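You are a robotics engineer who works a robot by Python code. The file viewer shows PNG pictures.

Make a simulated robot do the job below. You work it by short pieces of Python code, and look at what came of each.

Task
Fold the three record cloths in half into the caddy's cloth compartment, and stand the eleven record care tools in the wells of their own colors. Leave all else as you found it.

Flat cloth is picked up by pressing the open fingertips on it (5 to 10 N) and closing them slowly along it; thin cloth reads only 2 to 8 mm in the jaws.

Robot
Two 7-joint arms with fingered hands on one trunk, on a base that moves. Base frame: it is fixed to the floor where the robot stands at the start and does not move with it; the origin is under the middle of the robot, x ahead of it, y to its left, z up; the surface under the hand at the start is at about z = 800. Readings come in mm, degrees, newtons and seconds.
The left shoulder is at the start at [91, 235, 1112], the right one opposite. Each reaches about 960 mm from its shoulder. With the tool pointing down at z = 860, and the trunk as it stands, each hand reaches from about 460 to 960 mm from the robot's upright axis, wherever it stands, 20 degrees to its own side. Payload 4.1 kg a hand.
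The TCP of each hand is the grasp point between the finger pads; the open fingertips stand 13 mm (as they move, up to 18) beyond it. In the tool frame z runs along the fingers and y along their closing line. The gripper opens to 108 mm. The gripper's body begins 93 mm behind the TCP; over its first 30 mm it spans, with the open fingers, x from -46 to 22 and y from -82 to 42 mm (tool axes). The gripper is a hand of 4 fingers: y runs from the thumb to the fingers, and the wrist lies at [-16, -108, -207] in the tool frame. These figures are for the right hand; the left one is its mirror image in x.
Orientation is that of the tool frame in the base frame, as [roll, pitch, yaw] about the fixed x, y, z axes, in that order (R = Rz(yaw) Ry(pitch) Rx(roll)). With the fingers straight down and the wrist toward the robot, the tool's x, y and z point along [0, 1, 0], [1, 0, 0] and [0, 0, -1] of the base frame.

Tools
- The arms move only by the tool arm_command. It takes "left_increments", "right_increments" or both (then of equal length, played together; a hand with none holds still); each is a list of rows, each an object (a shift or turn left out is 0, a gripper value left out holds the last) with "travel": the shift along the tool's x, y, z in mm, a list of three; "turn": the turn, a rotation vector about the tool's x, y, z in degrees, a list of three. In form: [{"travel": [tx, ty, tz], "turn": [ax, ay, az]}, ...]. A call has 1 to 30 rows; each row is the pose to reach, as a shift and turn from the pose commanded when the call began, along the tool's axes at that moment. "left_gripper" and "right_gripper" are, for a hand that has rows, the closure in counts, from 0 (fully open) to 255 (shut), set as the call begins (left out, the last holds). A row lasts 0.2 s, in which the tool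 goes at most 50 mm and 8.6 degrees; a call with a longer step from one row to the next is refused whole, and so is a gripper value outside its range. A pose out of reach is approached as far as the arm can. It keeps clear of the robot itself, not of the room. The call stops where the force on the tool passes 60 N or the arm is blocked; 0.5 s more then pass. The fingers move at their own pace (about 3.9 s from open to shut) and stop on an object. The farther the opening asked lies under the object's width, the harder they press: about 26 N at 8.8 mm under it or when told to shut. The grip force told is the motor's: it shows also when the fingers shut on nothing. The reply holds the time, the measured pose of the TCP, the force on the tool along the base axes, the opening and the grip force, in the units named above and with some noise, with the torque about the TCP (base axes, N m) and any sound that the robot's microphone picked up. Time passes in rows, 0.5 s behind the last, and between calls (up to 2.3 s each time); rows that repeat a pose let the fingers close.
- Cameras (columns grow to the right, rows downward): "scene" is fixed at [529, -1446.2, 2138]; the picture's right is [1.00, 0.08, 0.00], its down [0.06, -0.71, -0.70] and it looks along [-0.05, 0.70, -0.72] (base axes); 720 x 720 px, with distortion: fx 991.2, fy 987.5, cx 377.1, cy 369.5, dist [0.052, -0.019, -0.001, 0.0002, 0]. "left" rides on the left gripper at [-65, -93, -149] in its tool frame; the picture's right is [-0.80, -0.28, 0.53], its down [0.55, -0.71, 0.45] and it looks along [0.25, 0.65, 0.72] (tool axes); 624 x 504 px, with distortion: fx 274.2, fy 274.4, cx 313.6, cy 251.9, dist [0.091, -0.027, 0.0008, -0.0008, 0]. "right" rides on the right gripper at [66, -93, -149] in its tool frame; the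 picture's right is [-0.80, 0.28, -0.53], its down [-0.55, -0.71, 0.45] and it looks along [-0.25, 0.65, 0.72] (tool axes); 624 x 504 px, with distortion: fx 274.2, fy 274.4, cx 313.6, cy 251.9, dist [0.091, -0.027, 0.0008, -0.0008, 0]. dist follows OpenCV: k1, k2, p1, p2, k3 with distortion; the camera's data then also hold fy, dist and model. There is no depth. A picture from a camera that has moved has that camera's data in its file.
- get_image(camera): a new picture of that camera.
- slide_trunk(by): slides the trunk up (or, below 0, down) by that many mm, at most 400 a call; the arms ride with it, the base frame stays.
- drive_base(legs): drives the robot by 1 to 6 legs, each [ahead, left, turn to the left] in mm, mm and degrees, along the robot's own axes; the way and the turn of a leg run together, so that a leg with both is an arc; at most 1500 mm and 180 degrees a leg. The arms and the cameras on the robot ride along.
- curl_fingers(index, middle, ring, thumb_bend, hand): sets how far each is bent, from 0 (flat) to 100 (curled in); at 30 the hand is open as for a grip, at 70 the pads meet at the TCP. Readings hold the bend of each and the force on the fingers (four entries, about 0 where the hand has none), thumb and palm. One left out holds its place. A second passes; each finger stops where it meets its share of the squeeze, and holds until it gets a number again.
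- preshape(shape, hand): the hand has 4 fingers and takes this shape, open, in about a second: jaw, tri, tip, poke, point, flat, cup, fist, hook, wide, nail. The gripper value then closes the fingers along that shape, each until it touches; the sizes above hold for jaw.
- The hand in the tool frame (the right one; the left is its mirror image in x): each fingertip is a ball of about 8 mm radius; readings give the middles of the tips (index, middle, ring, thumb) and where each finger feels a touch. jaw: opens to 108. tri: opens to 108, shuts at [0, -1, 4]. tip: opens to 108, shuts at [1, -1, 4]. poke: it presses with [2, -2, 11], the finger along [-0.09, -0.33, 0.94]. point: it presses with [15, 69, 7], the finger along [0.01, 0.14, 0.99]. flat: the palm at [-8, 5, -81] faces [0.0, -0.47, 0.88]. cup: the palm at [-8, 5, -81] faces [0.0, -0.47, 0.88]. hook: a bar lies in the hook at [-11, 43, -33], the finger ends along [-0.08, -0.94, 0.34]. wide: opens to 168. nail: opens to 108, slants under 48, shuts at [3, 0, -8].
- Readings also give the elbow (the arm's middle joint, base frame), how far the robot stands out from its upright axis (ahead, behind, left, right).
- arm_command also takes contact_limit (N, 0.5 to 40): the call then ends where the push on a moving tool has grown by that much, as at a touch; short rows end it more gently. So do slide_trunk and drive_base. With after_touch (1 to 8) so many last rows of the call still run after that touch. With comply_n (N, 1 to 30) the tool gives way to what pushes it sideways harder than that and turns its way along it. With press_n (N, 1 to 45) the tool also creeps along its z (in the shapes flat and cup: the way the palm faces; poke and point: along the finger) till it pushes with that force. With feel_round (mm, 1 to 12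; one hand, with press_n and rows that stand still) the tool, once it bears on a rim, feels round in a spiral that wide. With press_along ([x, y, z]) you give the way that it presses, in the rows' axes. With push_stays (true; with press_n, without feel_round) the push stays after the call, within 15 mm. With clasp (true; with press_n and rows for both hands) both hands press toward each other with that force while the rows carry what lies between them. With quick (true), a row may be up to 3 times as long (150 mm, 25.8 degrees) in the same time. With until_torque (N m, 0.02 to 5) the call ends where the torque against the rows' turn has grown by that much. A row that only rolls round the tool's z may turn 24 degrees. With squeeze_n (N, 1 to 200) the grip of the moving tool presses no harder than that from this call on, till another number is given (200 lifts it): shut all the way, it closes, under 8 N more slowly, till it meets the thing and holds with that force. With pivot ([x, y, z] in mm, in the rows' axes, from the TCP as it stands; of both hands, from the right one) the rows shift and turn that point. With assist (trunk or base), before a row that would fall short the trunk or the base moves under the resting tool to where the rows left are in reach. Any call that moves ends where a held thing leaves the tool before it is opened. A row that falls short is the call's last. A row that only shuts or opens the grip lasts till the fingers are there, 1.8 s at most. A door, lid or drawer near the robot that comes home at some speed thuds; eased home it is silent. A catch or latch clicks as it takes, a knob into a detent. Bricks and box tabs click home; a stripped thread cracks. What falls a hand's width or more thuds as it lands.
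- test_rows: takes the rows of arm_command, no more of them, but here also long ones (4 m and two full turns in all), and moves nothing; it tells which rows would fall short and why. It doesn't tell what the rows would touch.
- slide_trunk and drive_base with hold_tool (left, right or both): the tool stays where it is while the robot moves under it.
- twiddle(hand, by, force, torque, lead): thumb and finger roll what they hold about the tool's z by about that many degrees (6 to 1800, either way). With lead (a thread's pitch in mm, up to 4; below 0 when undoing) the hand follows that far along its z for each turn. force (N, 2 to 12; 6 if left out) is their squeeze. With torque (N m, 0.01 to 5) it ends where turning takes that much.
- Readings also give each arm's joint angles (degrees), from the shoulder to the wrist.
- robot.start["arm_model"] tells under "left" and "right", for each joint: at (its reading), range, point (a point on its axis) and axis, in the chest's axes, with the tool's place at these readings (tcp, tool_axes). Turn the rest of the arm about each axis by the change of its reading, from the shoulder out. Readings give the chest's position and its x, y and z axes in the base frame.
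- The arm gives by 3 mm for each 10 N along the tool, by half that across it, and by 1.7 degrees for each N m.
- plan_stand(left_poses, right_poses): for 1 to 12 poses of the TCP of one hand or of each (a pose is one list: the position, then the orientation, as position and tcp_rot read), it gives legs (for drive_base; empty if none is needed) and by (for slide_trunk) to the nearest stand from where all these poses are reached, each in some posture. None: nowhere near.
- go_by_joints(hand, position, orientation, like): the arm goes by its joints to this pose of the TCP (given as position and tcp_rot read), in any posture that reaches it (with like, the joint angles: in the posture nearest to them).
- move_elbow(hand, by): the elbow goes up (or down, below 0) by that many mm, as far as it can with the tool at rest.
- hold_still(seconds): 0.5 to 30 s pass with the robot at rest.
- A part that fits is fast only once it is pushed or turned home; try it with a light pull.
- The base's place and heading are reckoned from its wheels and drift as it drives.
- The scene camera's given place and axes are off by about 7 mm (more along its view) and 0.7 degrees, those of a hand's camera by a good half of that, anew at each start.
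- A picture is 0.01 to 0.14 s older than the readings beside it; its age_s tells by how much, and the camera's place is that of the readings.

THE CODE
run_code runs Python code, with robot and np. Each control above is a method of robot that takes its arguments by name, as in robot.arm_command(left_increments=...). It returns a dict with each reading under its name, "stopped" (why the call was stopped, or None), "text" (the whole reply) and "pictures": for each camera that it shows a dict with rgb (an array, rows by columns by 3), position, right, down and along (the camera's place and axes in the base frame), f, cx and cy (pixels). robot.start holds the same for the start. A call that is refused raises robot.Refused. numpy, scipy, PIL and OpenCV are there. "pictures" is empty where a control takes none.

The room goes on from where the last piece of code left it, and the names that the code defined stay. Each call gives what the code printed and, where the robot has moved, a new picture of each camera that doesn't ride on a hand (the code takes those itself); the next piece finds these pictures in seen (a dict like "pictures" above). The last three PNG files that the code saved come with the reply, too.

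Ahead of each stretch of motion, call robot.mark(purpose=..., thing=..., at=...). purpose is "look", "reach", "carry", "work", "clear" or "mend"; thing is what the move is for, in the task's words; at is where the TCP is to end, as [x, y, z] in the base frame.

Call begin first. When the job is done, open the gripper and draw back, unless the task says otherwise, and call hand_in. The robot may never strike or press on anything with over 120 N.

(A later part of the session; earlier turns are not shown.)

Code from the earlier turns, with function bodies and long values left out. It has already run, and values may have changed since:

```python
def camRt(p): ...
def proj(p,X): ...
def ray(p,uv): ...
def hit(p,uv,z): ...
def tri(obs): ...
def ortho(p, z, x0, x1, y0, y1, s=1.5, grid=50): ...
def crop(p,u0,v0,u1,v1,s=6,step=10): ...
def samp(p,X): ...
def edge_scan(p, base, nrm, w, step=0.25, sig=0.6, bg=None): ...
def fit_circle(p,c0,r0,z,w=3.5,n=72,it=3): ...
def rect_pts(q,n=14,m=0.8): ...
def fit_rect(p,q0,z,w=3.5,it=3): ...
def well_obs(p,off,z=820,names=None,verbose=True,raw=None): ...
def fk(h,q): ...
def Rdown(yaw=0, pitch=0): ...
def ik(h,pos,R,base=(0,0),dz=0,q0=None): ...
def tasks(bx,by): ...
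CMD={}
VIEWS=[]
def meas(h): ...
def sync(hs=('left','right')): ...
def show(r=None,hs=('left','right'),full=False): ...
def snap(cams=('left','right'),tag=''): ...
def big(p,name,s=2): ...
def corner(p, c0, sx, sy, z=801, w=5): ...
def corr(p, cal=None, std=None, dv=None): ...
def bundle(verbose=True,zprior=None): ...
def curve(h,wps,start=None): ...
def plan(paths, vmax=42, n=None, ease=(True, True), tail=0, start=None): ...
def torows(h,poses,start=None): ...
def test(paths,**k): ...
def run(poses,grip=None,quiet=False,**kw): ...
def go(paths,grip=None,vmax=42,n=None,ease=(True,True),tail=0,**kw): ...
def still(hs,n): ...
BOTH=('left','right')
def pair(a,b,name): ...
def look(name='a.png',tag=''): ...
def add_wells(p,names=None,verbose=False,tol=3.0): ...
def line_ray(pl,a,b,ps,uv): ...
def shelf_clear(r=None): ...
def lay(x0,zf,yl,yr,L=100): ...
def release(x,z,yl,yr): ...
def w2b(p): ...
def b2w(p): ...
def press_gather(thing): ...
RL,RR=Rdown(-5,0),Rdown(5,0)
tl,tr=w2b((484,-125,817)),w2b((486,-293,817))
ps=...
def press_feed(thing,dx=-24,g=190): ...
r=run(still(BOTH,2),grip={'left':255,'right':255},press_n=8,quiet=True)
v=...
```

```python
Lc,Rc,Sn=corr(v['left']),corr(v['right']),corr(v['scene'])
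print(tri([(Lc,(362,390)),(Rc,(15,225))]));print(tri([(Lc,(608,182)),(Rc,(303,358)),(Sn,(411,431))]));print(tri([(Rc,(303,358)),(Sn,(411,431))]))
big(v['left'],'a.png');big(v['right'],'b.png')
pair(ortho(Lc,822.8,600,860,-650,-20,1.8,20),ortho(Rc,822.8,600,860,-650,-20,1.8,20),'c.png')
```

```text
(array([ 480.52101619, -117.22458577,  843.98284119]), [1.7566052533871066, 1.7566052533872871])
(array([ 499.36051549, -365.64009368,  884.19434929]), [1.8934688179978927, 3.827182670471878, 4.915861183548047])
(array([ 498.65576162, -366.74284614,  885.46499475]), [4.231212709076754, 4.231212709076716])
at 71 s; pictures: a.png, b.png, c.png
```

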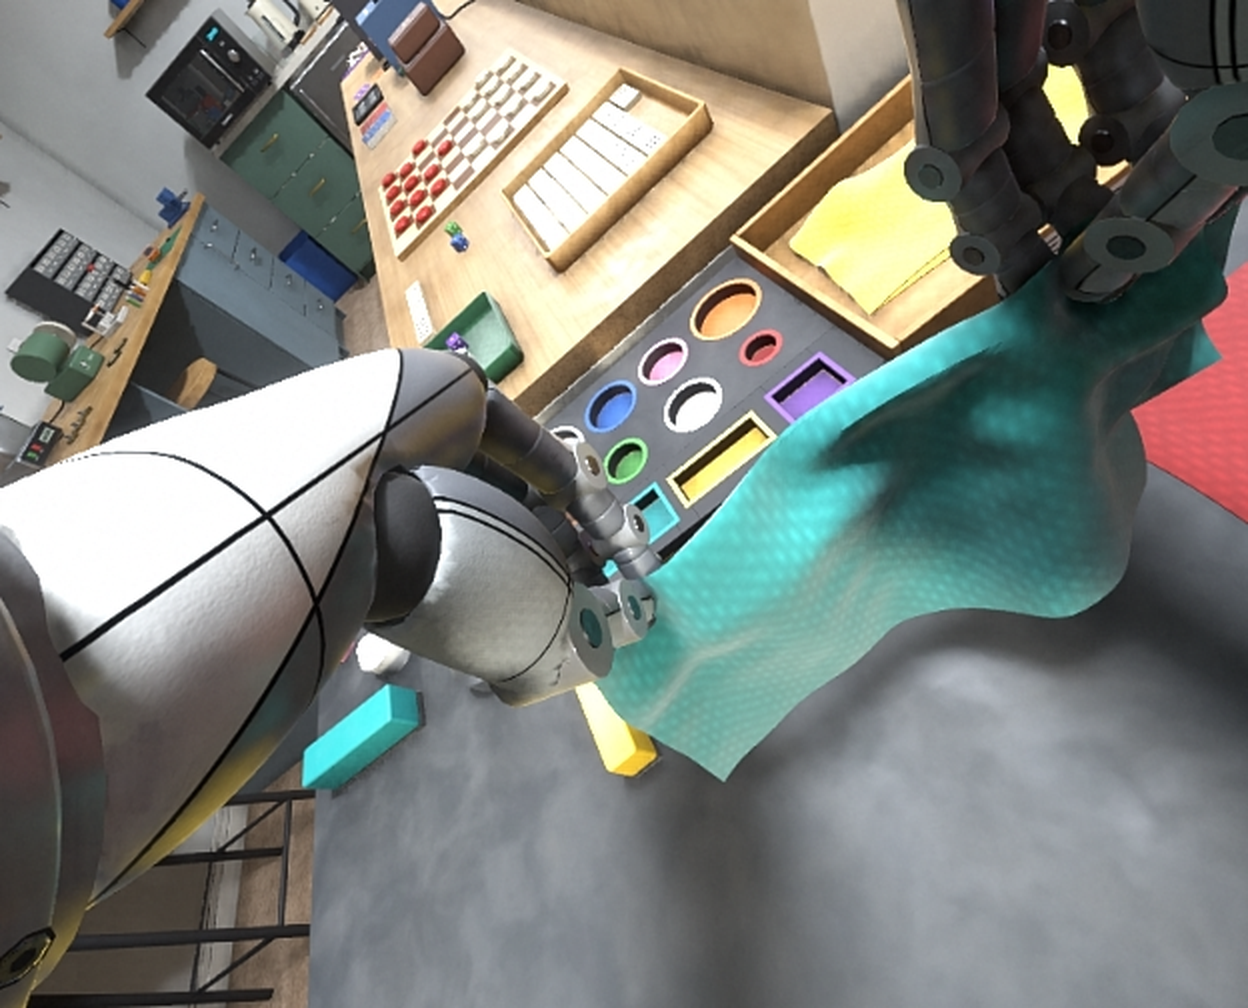

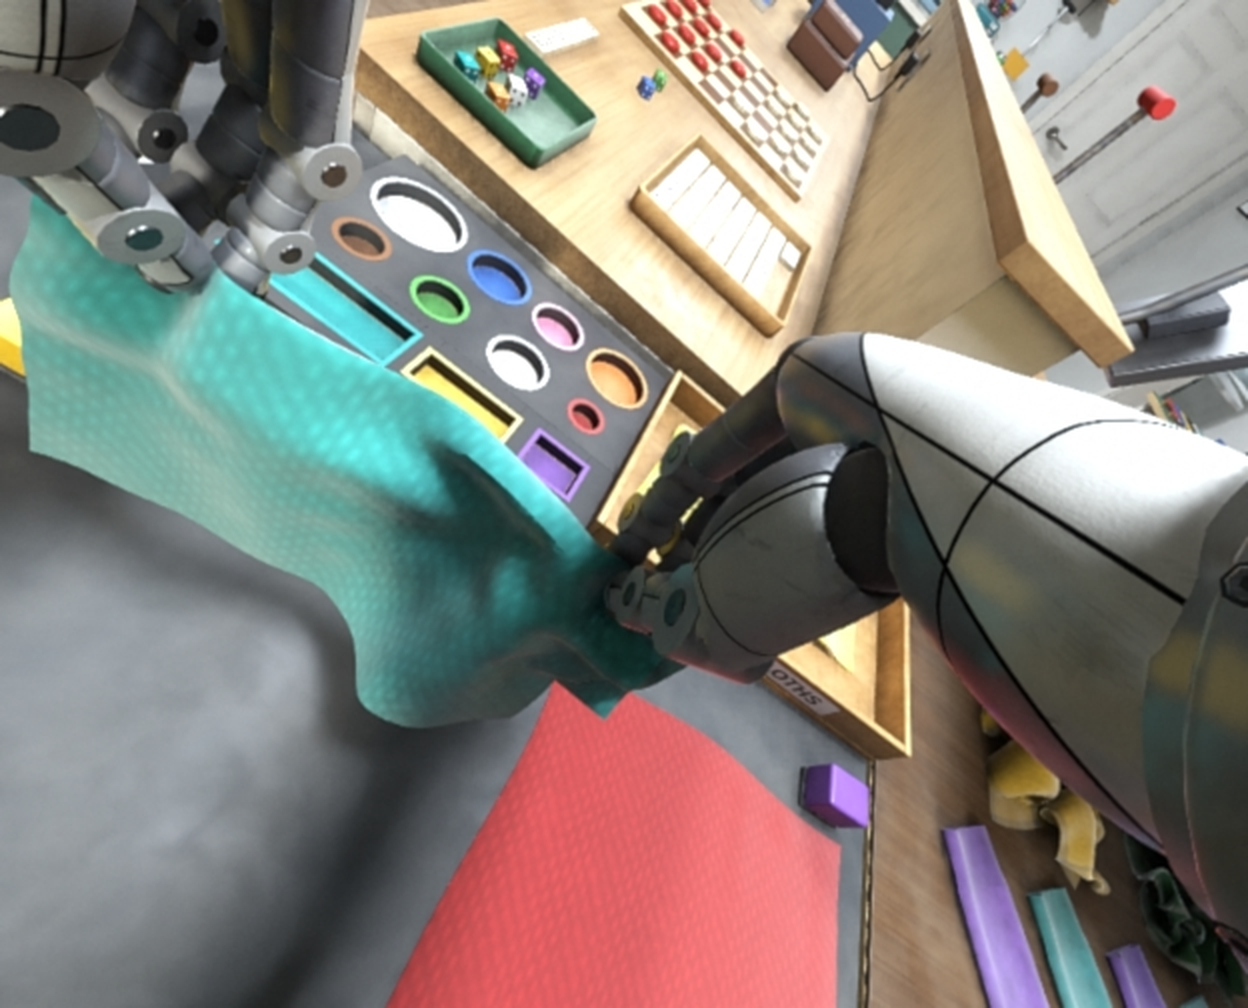

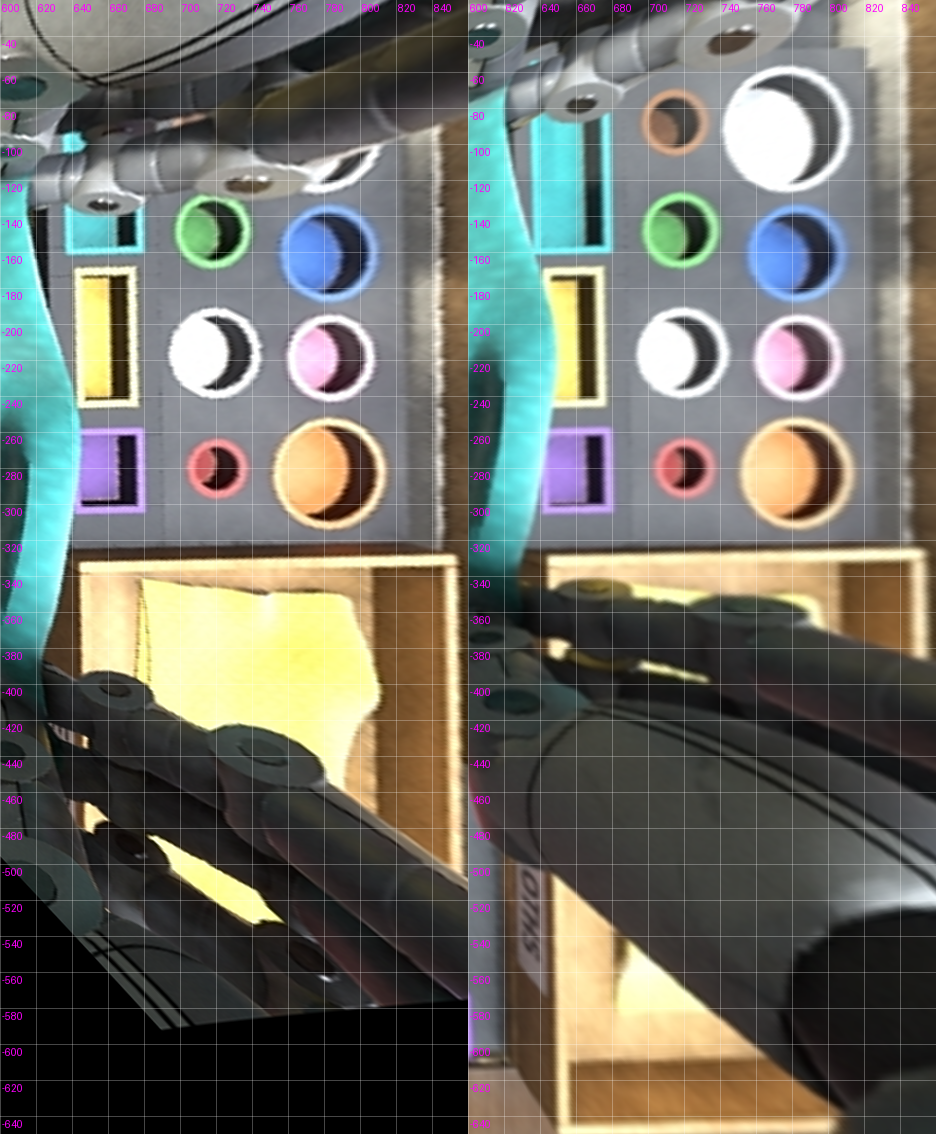

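```python
yl,yr=-381.5,-551
RL,RR=Rdown(-5),Rdown(5)
pa={'left':[((570,-300,992),RL),((640,yl,984),RL),((655,yl,950),RL)],'right':[((569,-469,977),RR),((638,yr,969),RR),((652,yr,935),RR)]}
pl={'left':[((x,yl,z),RL) for x,z in[(670,931),(702,901),(742,868),(777,843)]],'right':[((x,yr,z),RR) for x,z in[(666,916),(695,890),(730,862),(762,843)]]}
robot.mark(purpose='carry',thing='teal record cloth',at=[655,yl,950])
go(pa,vmax=28); print(shelf_clear())
v=look('b.png',tag='overT')
robot.mark(purpose='work',thing='teal record cloth',at=[777,yl,843])
go(pl,vmax=17); print(shelf_clear())
v=look(tag='laidT')
pair(ortho(corr(v['left']),815,610,840,-630,-310,2.5,20),ortho(corr(v['right']),815,610,840,-630,-310,2.5,20),'c.png')
```

```text
err left [-1.1 -2.5 -5. ] [ 0.   0.4 -0.1]
  err right [-0.6 -0.2 -2.7] [-0.1 -0.  -0.3]
t 75.3 stopped: None
  left [653.9, -384.0, 945.0] [-179.6, 0.0, 84.9] F [-0.1, -0.9, -0.2] w 5.9 gf 25.6 ff [0.0, 0.0, 0.0, 0.1, 0.1, 0.0] q [57, 30, -75, 102, 25, -78, 82]
  right [651.4, -551.2, 932.3] [180.0, 0.1, 94.7] F [-0.8, -2.0, 1.5] w 4.6 gf 26.2 ff [0.1, 0.1, 0.1, 0.0, 0.1, 0.0] q [28, 29, -39, 107, 14, -81, 46]
   > left joints allow a turn about the tool's z of: [150.0, -40.0]
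   > right joints allow a turn about the tool's z of: [20.0, -220.0]
92
  err left [ 1.3 -0.1  0.3] [-0.  -0.1 -0.1]
  err right [-1.1 -1.3 -3.2] [-0.1 -0.  -0.3]
t 78.9 stopped: None
  left [778.3, -381.6, 843.3] [179.9, 0.0, 84.9] F [-1.4, -0.2, -0.3] w 5.9 gf 25.6 ff [0.1, 0.0, 0.0, 0.0, 0.0, 0.0] q [59, 16, -78, 60, 28, -51, 72]
  right [760.9, -552.3, 839.8] [180.0, 0.1, 94.7] F [1.2, -1.3, 1.8] w 4.6 gf 26.2 ff [0.0, 0.1, 0.0, 0.0, 0.0, 0.1] q [37, 21, -41, 72, 16, -58, 41]
   > left joints allow a turn about the tool's z of: [40.0, -30.0]
   > right joints allow a turn about the tool's z of: [30.0, -70.0]
114
at 79 s; pictures: scene, b.png, a.png, c.png
```

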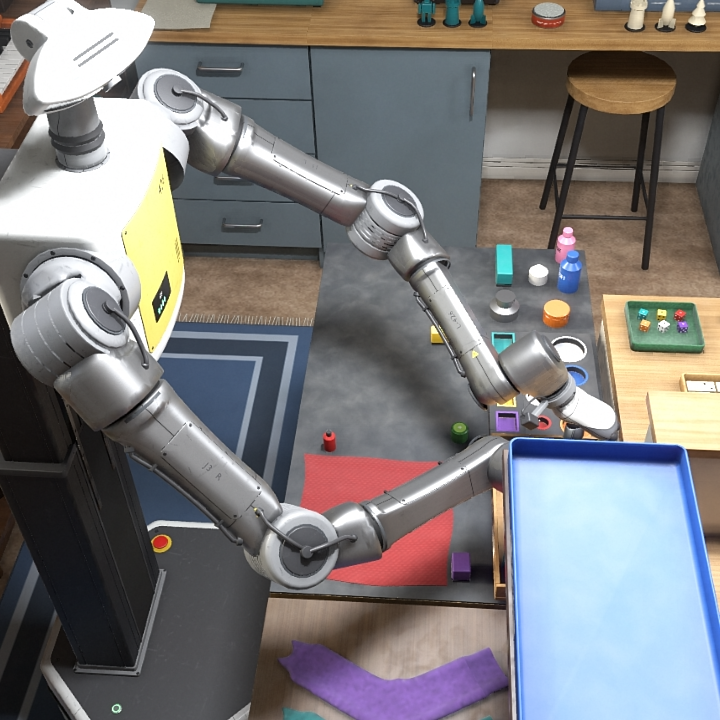

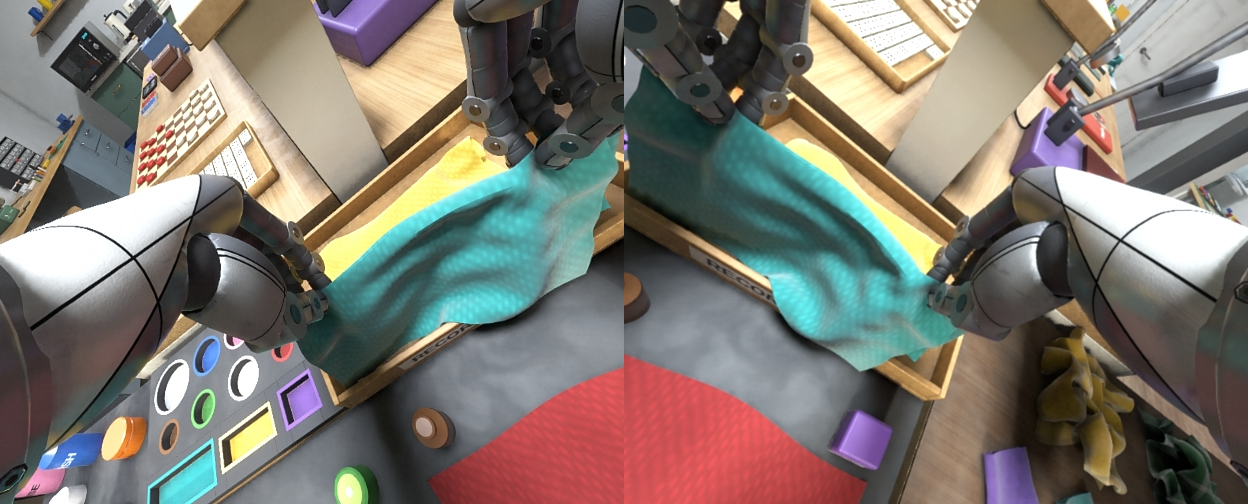

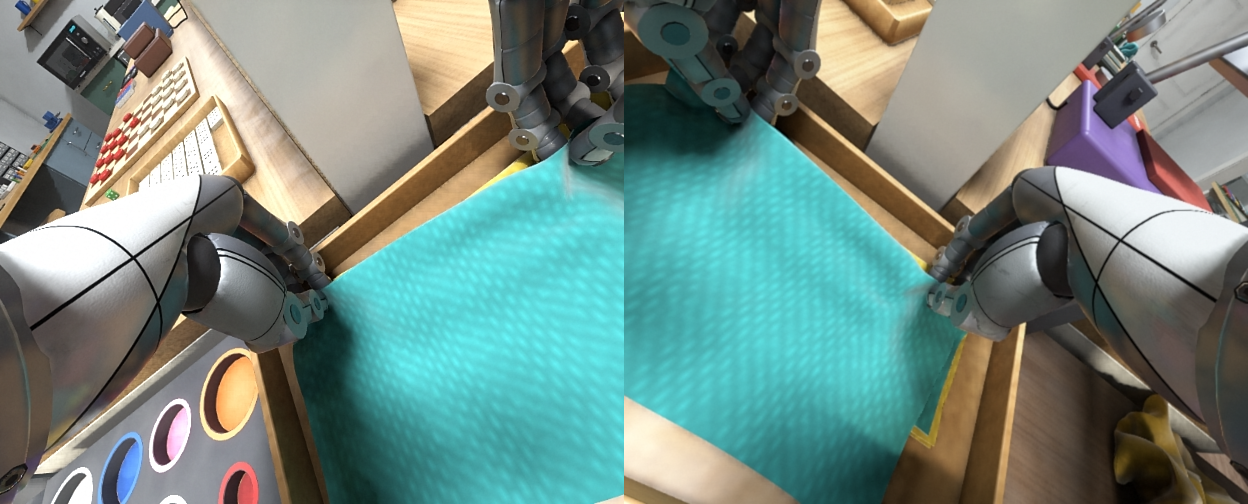

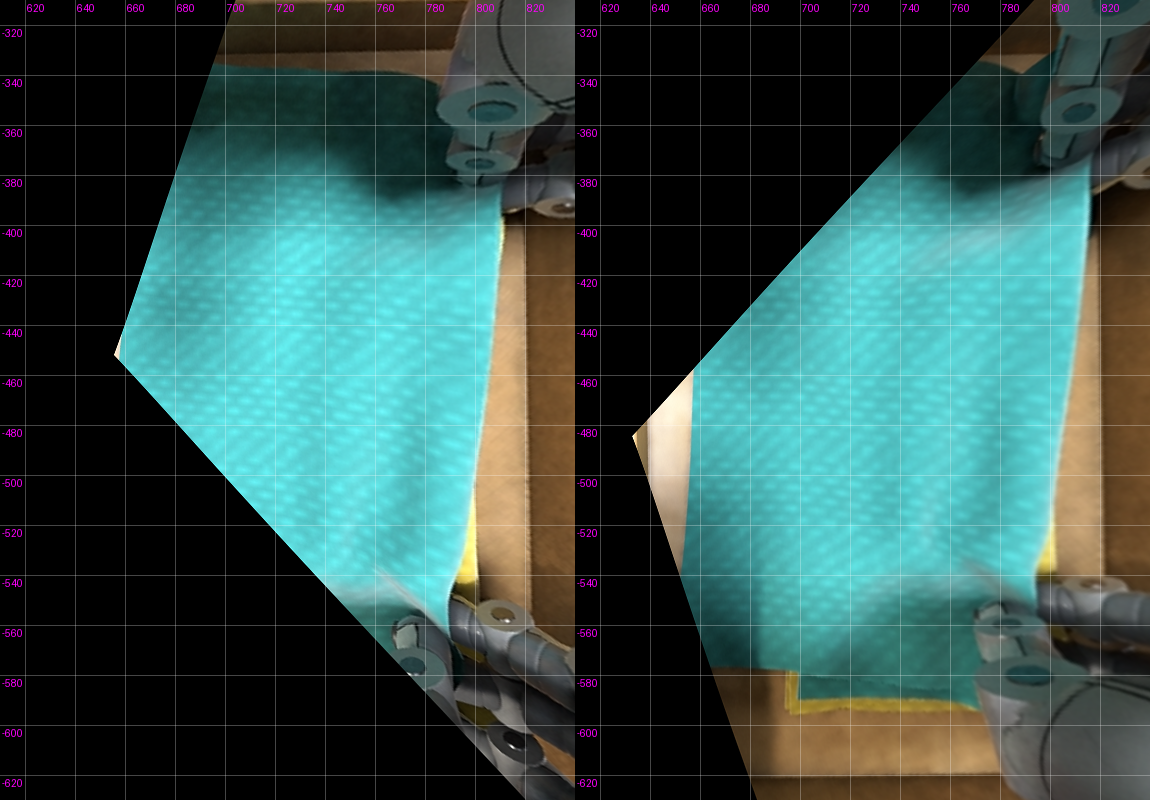

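```python
ov={p['cam']:p for p in VIEWS if p['tag']=='overT'}
Lo,Ro=corr(ov['left']),corr(ov['right'])
print('near right',tri([(Lo,(587,273)),(Ro,(238,370))]))
print('far right',tri([(Lo,(611,207)),(Ro,(290,361))]))
pair(crop(ov['left'],480,100,624,340,4,20),crop(ov['right'],140,240,360,400,4,20),'a.png')
big(v['right'],'b.png');big(v['left'],'c.png')
```

```text
near right (array([ 626.48761074, -557.83556542,  804.60959332]), [1.3764257005385963, 1.3764257005388454])
far right (array([ 642.41985532, -583.75233923,  851.80147225]), [0.3166171306266305, 0.3166171306265295])
at 79 s; pictures: a.png, b.png, c.png
```

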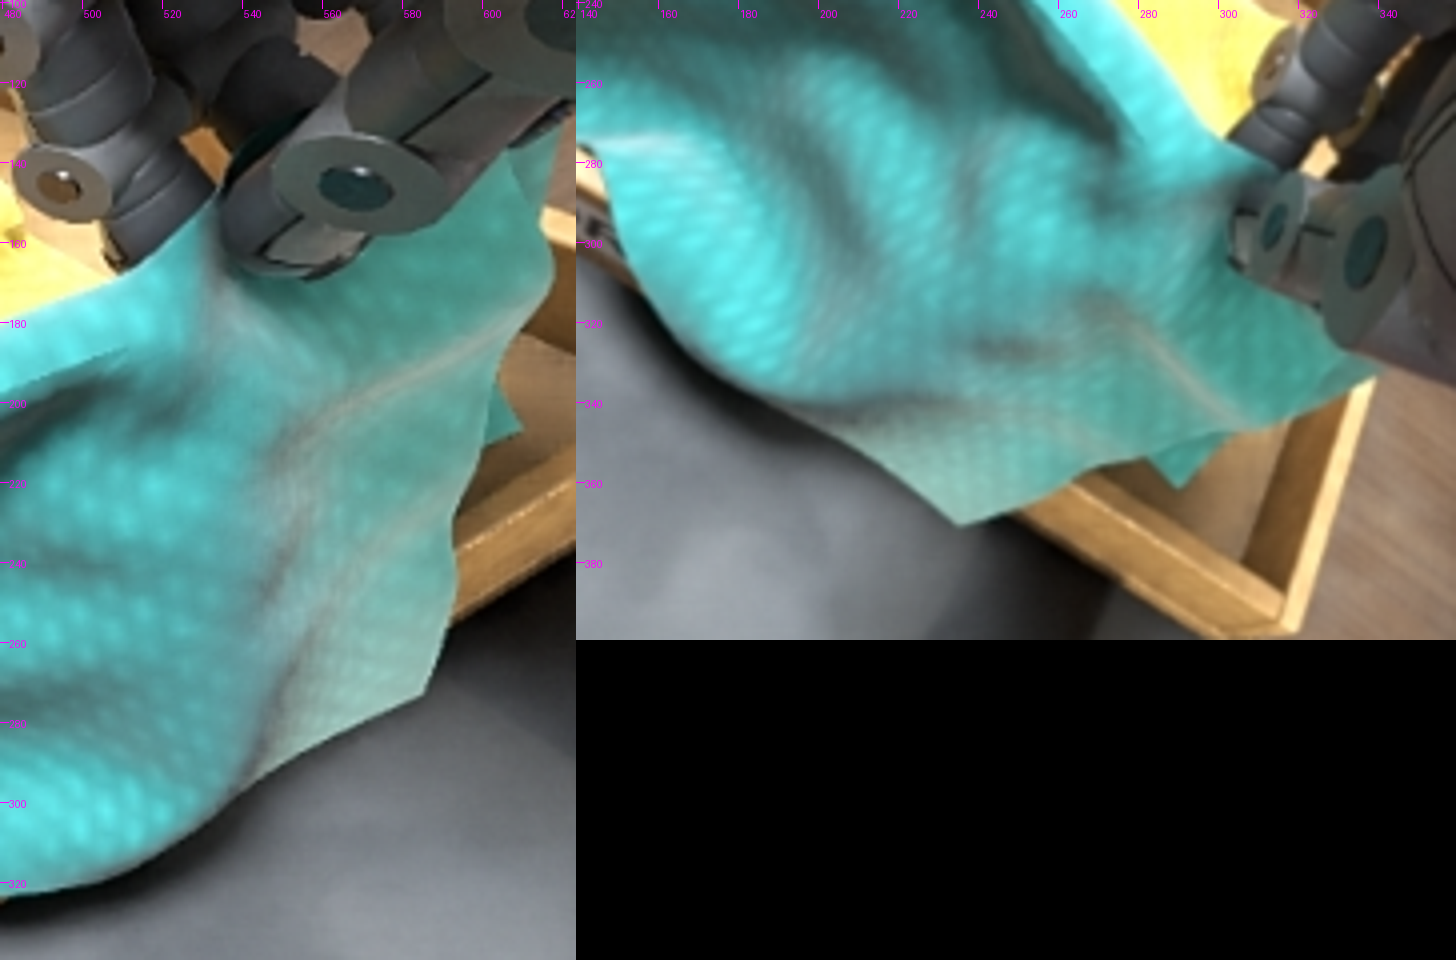

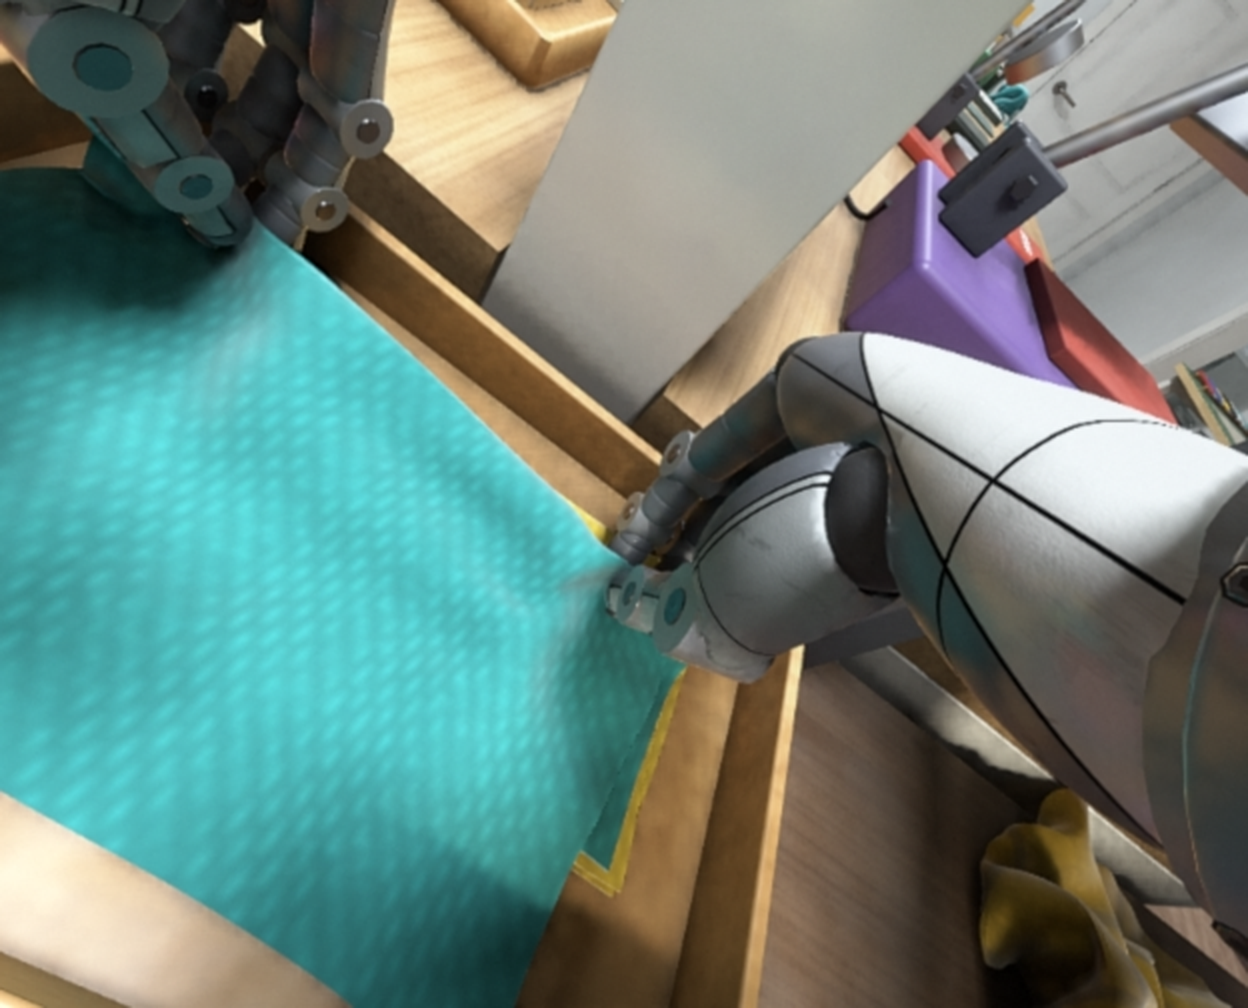

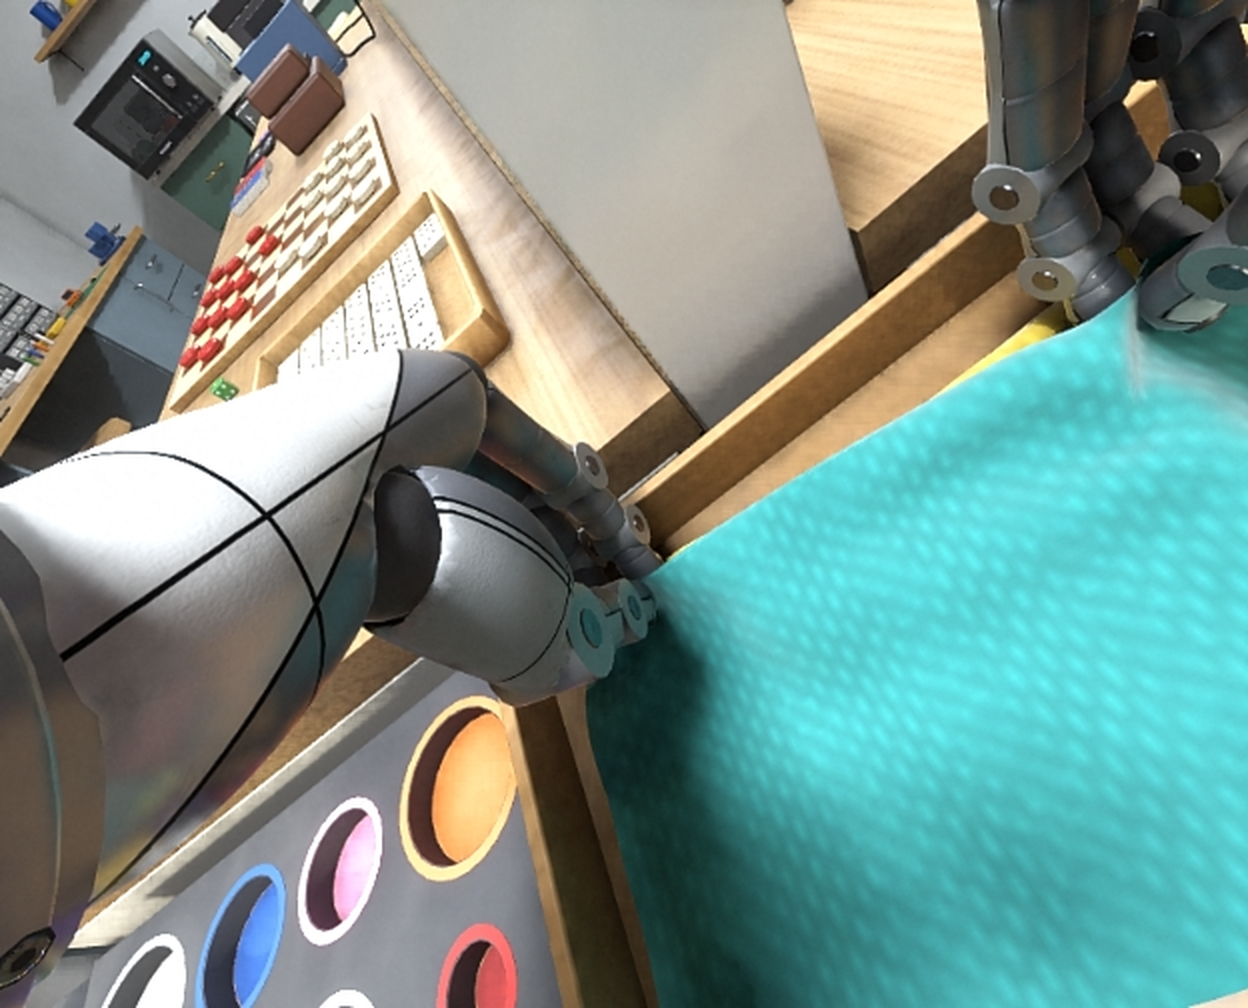

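```python
def both_path(W,yl,yr,dzl=0,dxl=0): return {'left':[((x+dxl,yl,z+dzl),Rdown(-5,p)) for x,z,p in W],'right':[((x,yr,z),Rdown(5,p)) for x,z,p in W]}
yl,yr=-383,-552
pa=both_path([(778,882,10),(786,925,20),(791,960,25)],yl,yr,dzl=-3)
t=test(pa,vmax=30)
if 'every row' in t['text']:
    robot.mark(purpose='mend',thing='teal record cloth',at=[791,yl,957])
    go(pa,vmax=30); print(shelf_clear())
    v=look(tag='hang2T'); big(v['left'],'b.png');big(v['right'],'c.png')
```

```text
8 rows: every row is in reach
left fingertips at the last pose, as now bent (base frame): [[803.0, -393.0, 959.0], [802.0, -373.0, 959.0], [799.0, -356.0, 959.0], [791.0, -385.0, 958.0]]
right fingertips at the last pose, as now bent (base frame): [[802.0, -543.0, 958.0], [801.0, -562.0, 957.0], [797.0, -581.0, 959.0], [789.0, -550.0, 956.0]]
  err left [-0.1  0.7  0.4] [ 0.1 -0.1  0.1]
  err right [-0.9 -0.8 -3.5] [-0.3  0.3 -0.3]
t 81.8 stopped: None
  left [790.9, -382.3, 957.4] [154.9, -0.1, 85.1] F [0.0, -0.4, -1.5] w 5.7 gf 25.8 ff [0.0, 0.0, 0.0, 0.0, 0.0, 0.1] q [55, 24, -74, 78, -5, -57, 89]
  right [790.1, -552.8, 956.5] [155.3, 0.3, 94.7] F [0.7, -2.4, 0.2] w 4.6 gf 25.8 ff [0.0, 0.1, 0.0, 0.0, 0.1, 0.1] q [32, 24, -36, 86, -6, -49, 50]
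   > left joints allow a turn about the tool's z of: [120.0, -40.0]
   > right joints allow a turn about the tool's z of: [30.0, -60.0]
75
at 82 s; pictures: scene, a.png, b.png, c.png
```

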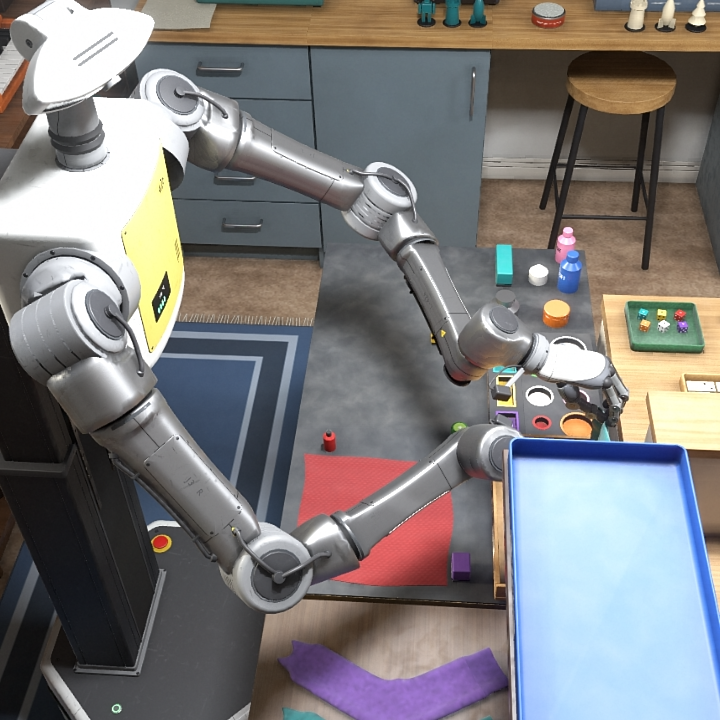

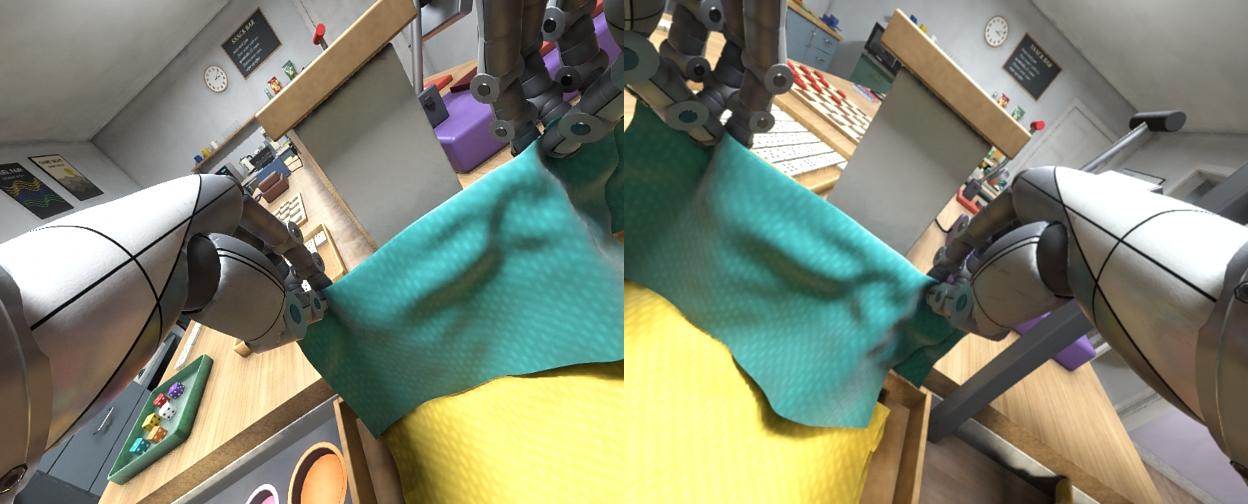

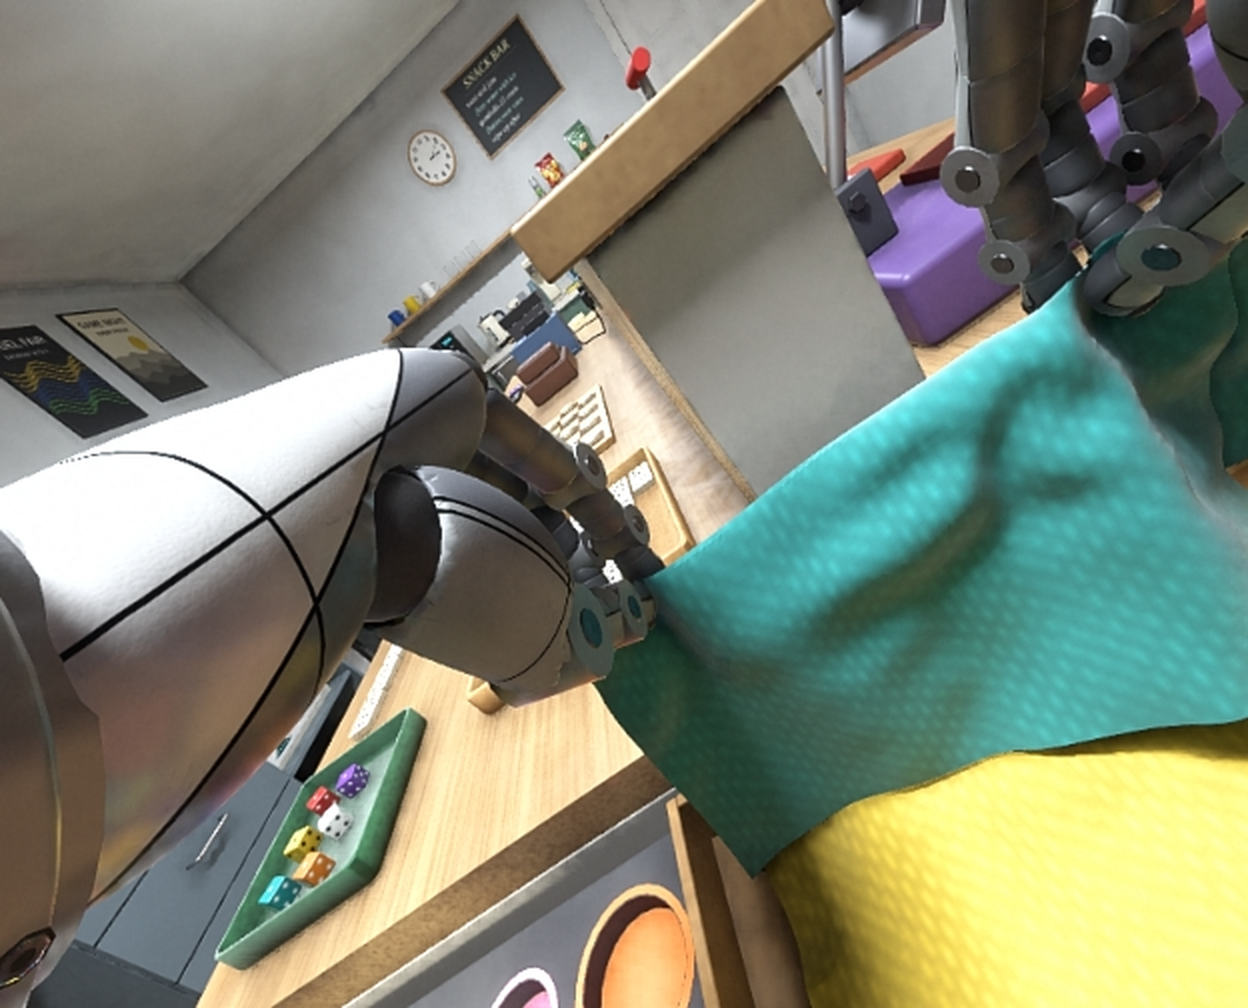

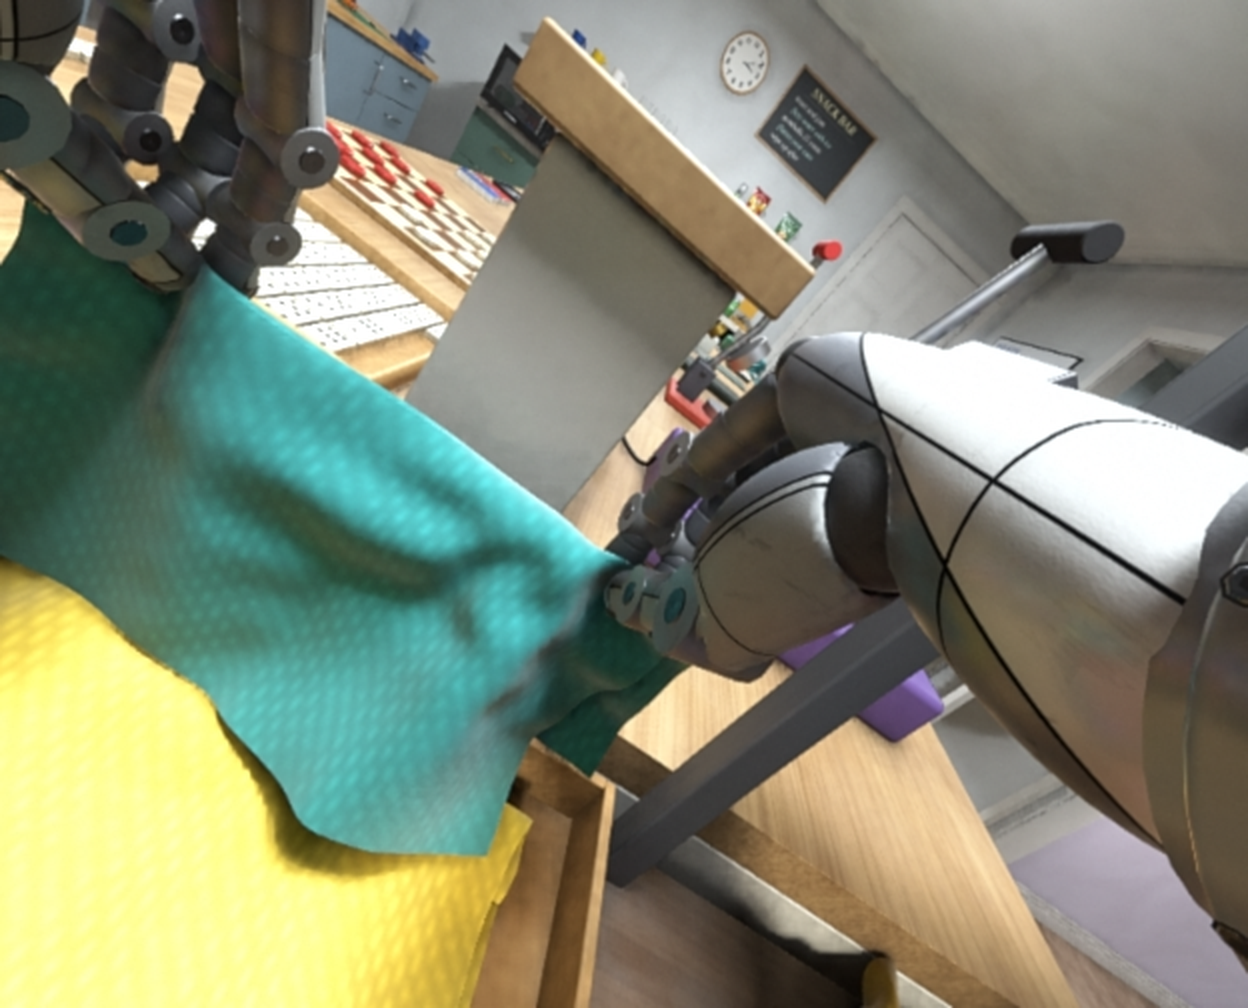

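```python
Lc,Rc=corr(v['left']),corr(v['right'])
def hem_tri(Lc,Rc,left_pts,right_poly):
    rp=np.array(right_poly,float); d=np.r_[0,np.cumsum(np.linalg.norm(np.diff(rp,axis=0),axis=1))]; u=np.arange(0,d[-1],1.0); dense=np.c_[np.interp(u,d,rp[:,0]),np.interp(u,d,rp[:,1])]
    for a in left_pts:
        res=[tri([(Lc,a),(Rc,b)]) for b in dense]; k=int(np.argmin([x[1][0] for x in res])); print(a,dense[k].round(),np.round(res[k][0]),np.round(res[k][1][0],1))
for z in (816,826,836):
    pair(ortho(Lc,z,700,840,-620,-320,2.5,20),ortho(Rc,z,700,840,-620,-320,2.5,20),f'z{z}.png')
print(hit(Lc,[(376,439),(425,400),(505,376),(620,360)],816),hit(Rc,[(0,278),(100,342),(150,411),(243,427),(296,388)],816))
```

```text
[[ 793.38500223 -343.35725449  816.        ]
 [ 801.16351384 -396.69072278  816.        ]
 [ 788.33446437 -459.82888042  816.        ]
 [ 765.25705882 -519.99640161  816.        ]] [[ 799.89093297 -367.97280293  816.        ]
 [ 793.36415833 -449.64397446  816.        ]
 [ 767.71841349 -511.11784728  816.        ]
 [ 790.11092234 -583.57315463  816.        ]
 [ 853.52453311 -627.45654885  816.        ]]
at 82 s; pictures: z816.png, z826.png, z836.png
```

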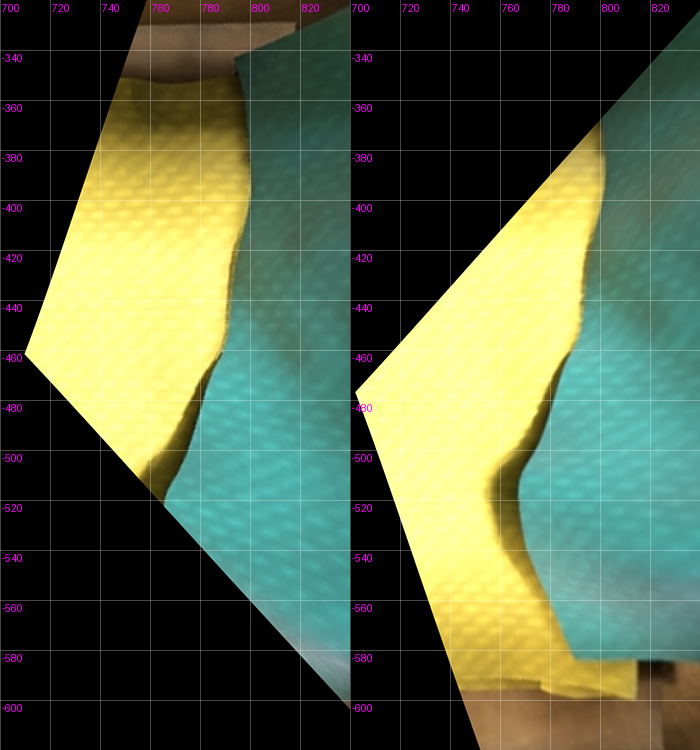

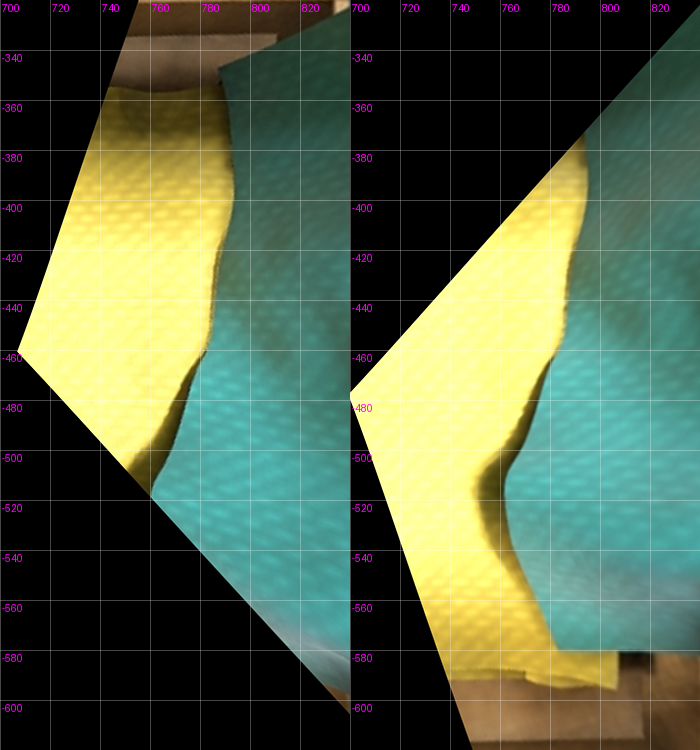

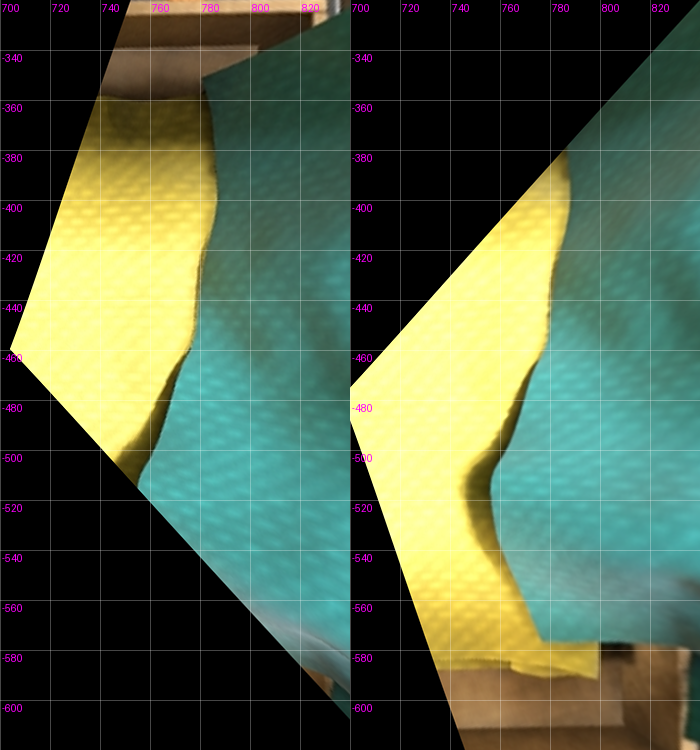

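```python
pl=both_path([(770,954,25),(750,937,23),(754,921,21),(761,907,19),(747,891,17),(722,865,14),(700,844,12)],yl,yr,dzl=-2)
robot.mark(purpose='work',thing='teal record cloth',at=[700,yl,842])
go(pl,vmax=13); print(shelf_clear())
v=look(tag='laid2T'); 
pair(ortho(corr(v['left']),820,610,840,-630,-310,2.5,20),ortho(corr(v['right']),820,610,840,-630,-310,2.5,20),'b.png'); big(v['right'],'c.png')
```

```text
err left [-0.1  1.1  0. ] [-0.  -0.1  0.2]
  err right [-1.2 -1.3 -3.3] [-0.   0.  -0.1]
t 85.6 stopped: None
  left [699.9, -381.9, 842.0] [167.9, 0.0, 85.2] F [0.1, -0.2, 0.0] w 5.7 gf 26.0 ff [0.0, 0.1, 0.0, 0.0, 0.1, 0.1] q [47, 23, -79, 81, 0, -60, 89]
  right [698.8, -553.3, 840.7] [168.0, 0.0, 94.9] F [-1.1, -2.1, 3.4] w 4.6 gf 26.0 ff [0.1, 0.0, 0.1, 0.1, 0.1, 0.0] q [23, 23, -40, 88, -3, -53, 49]
   > left joints allow a turn about the tool's z of: [120.0, -40.0]
   > right joints allow a turn about the tool's z of: [30.0, -60.0]
160
at 86 s; pictures: scene, a.png, b.png, c.png
```

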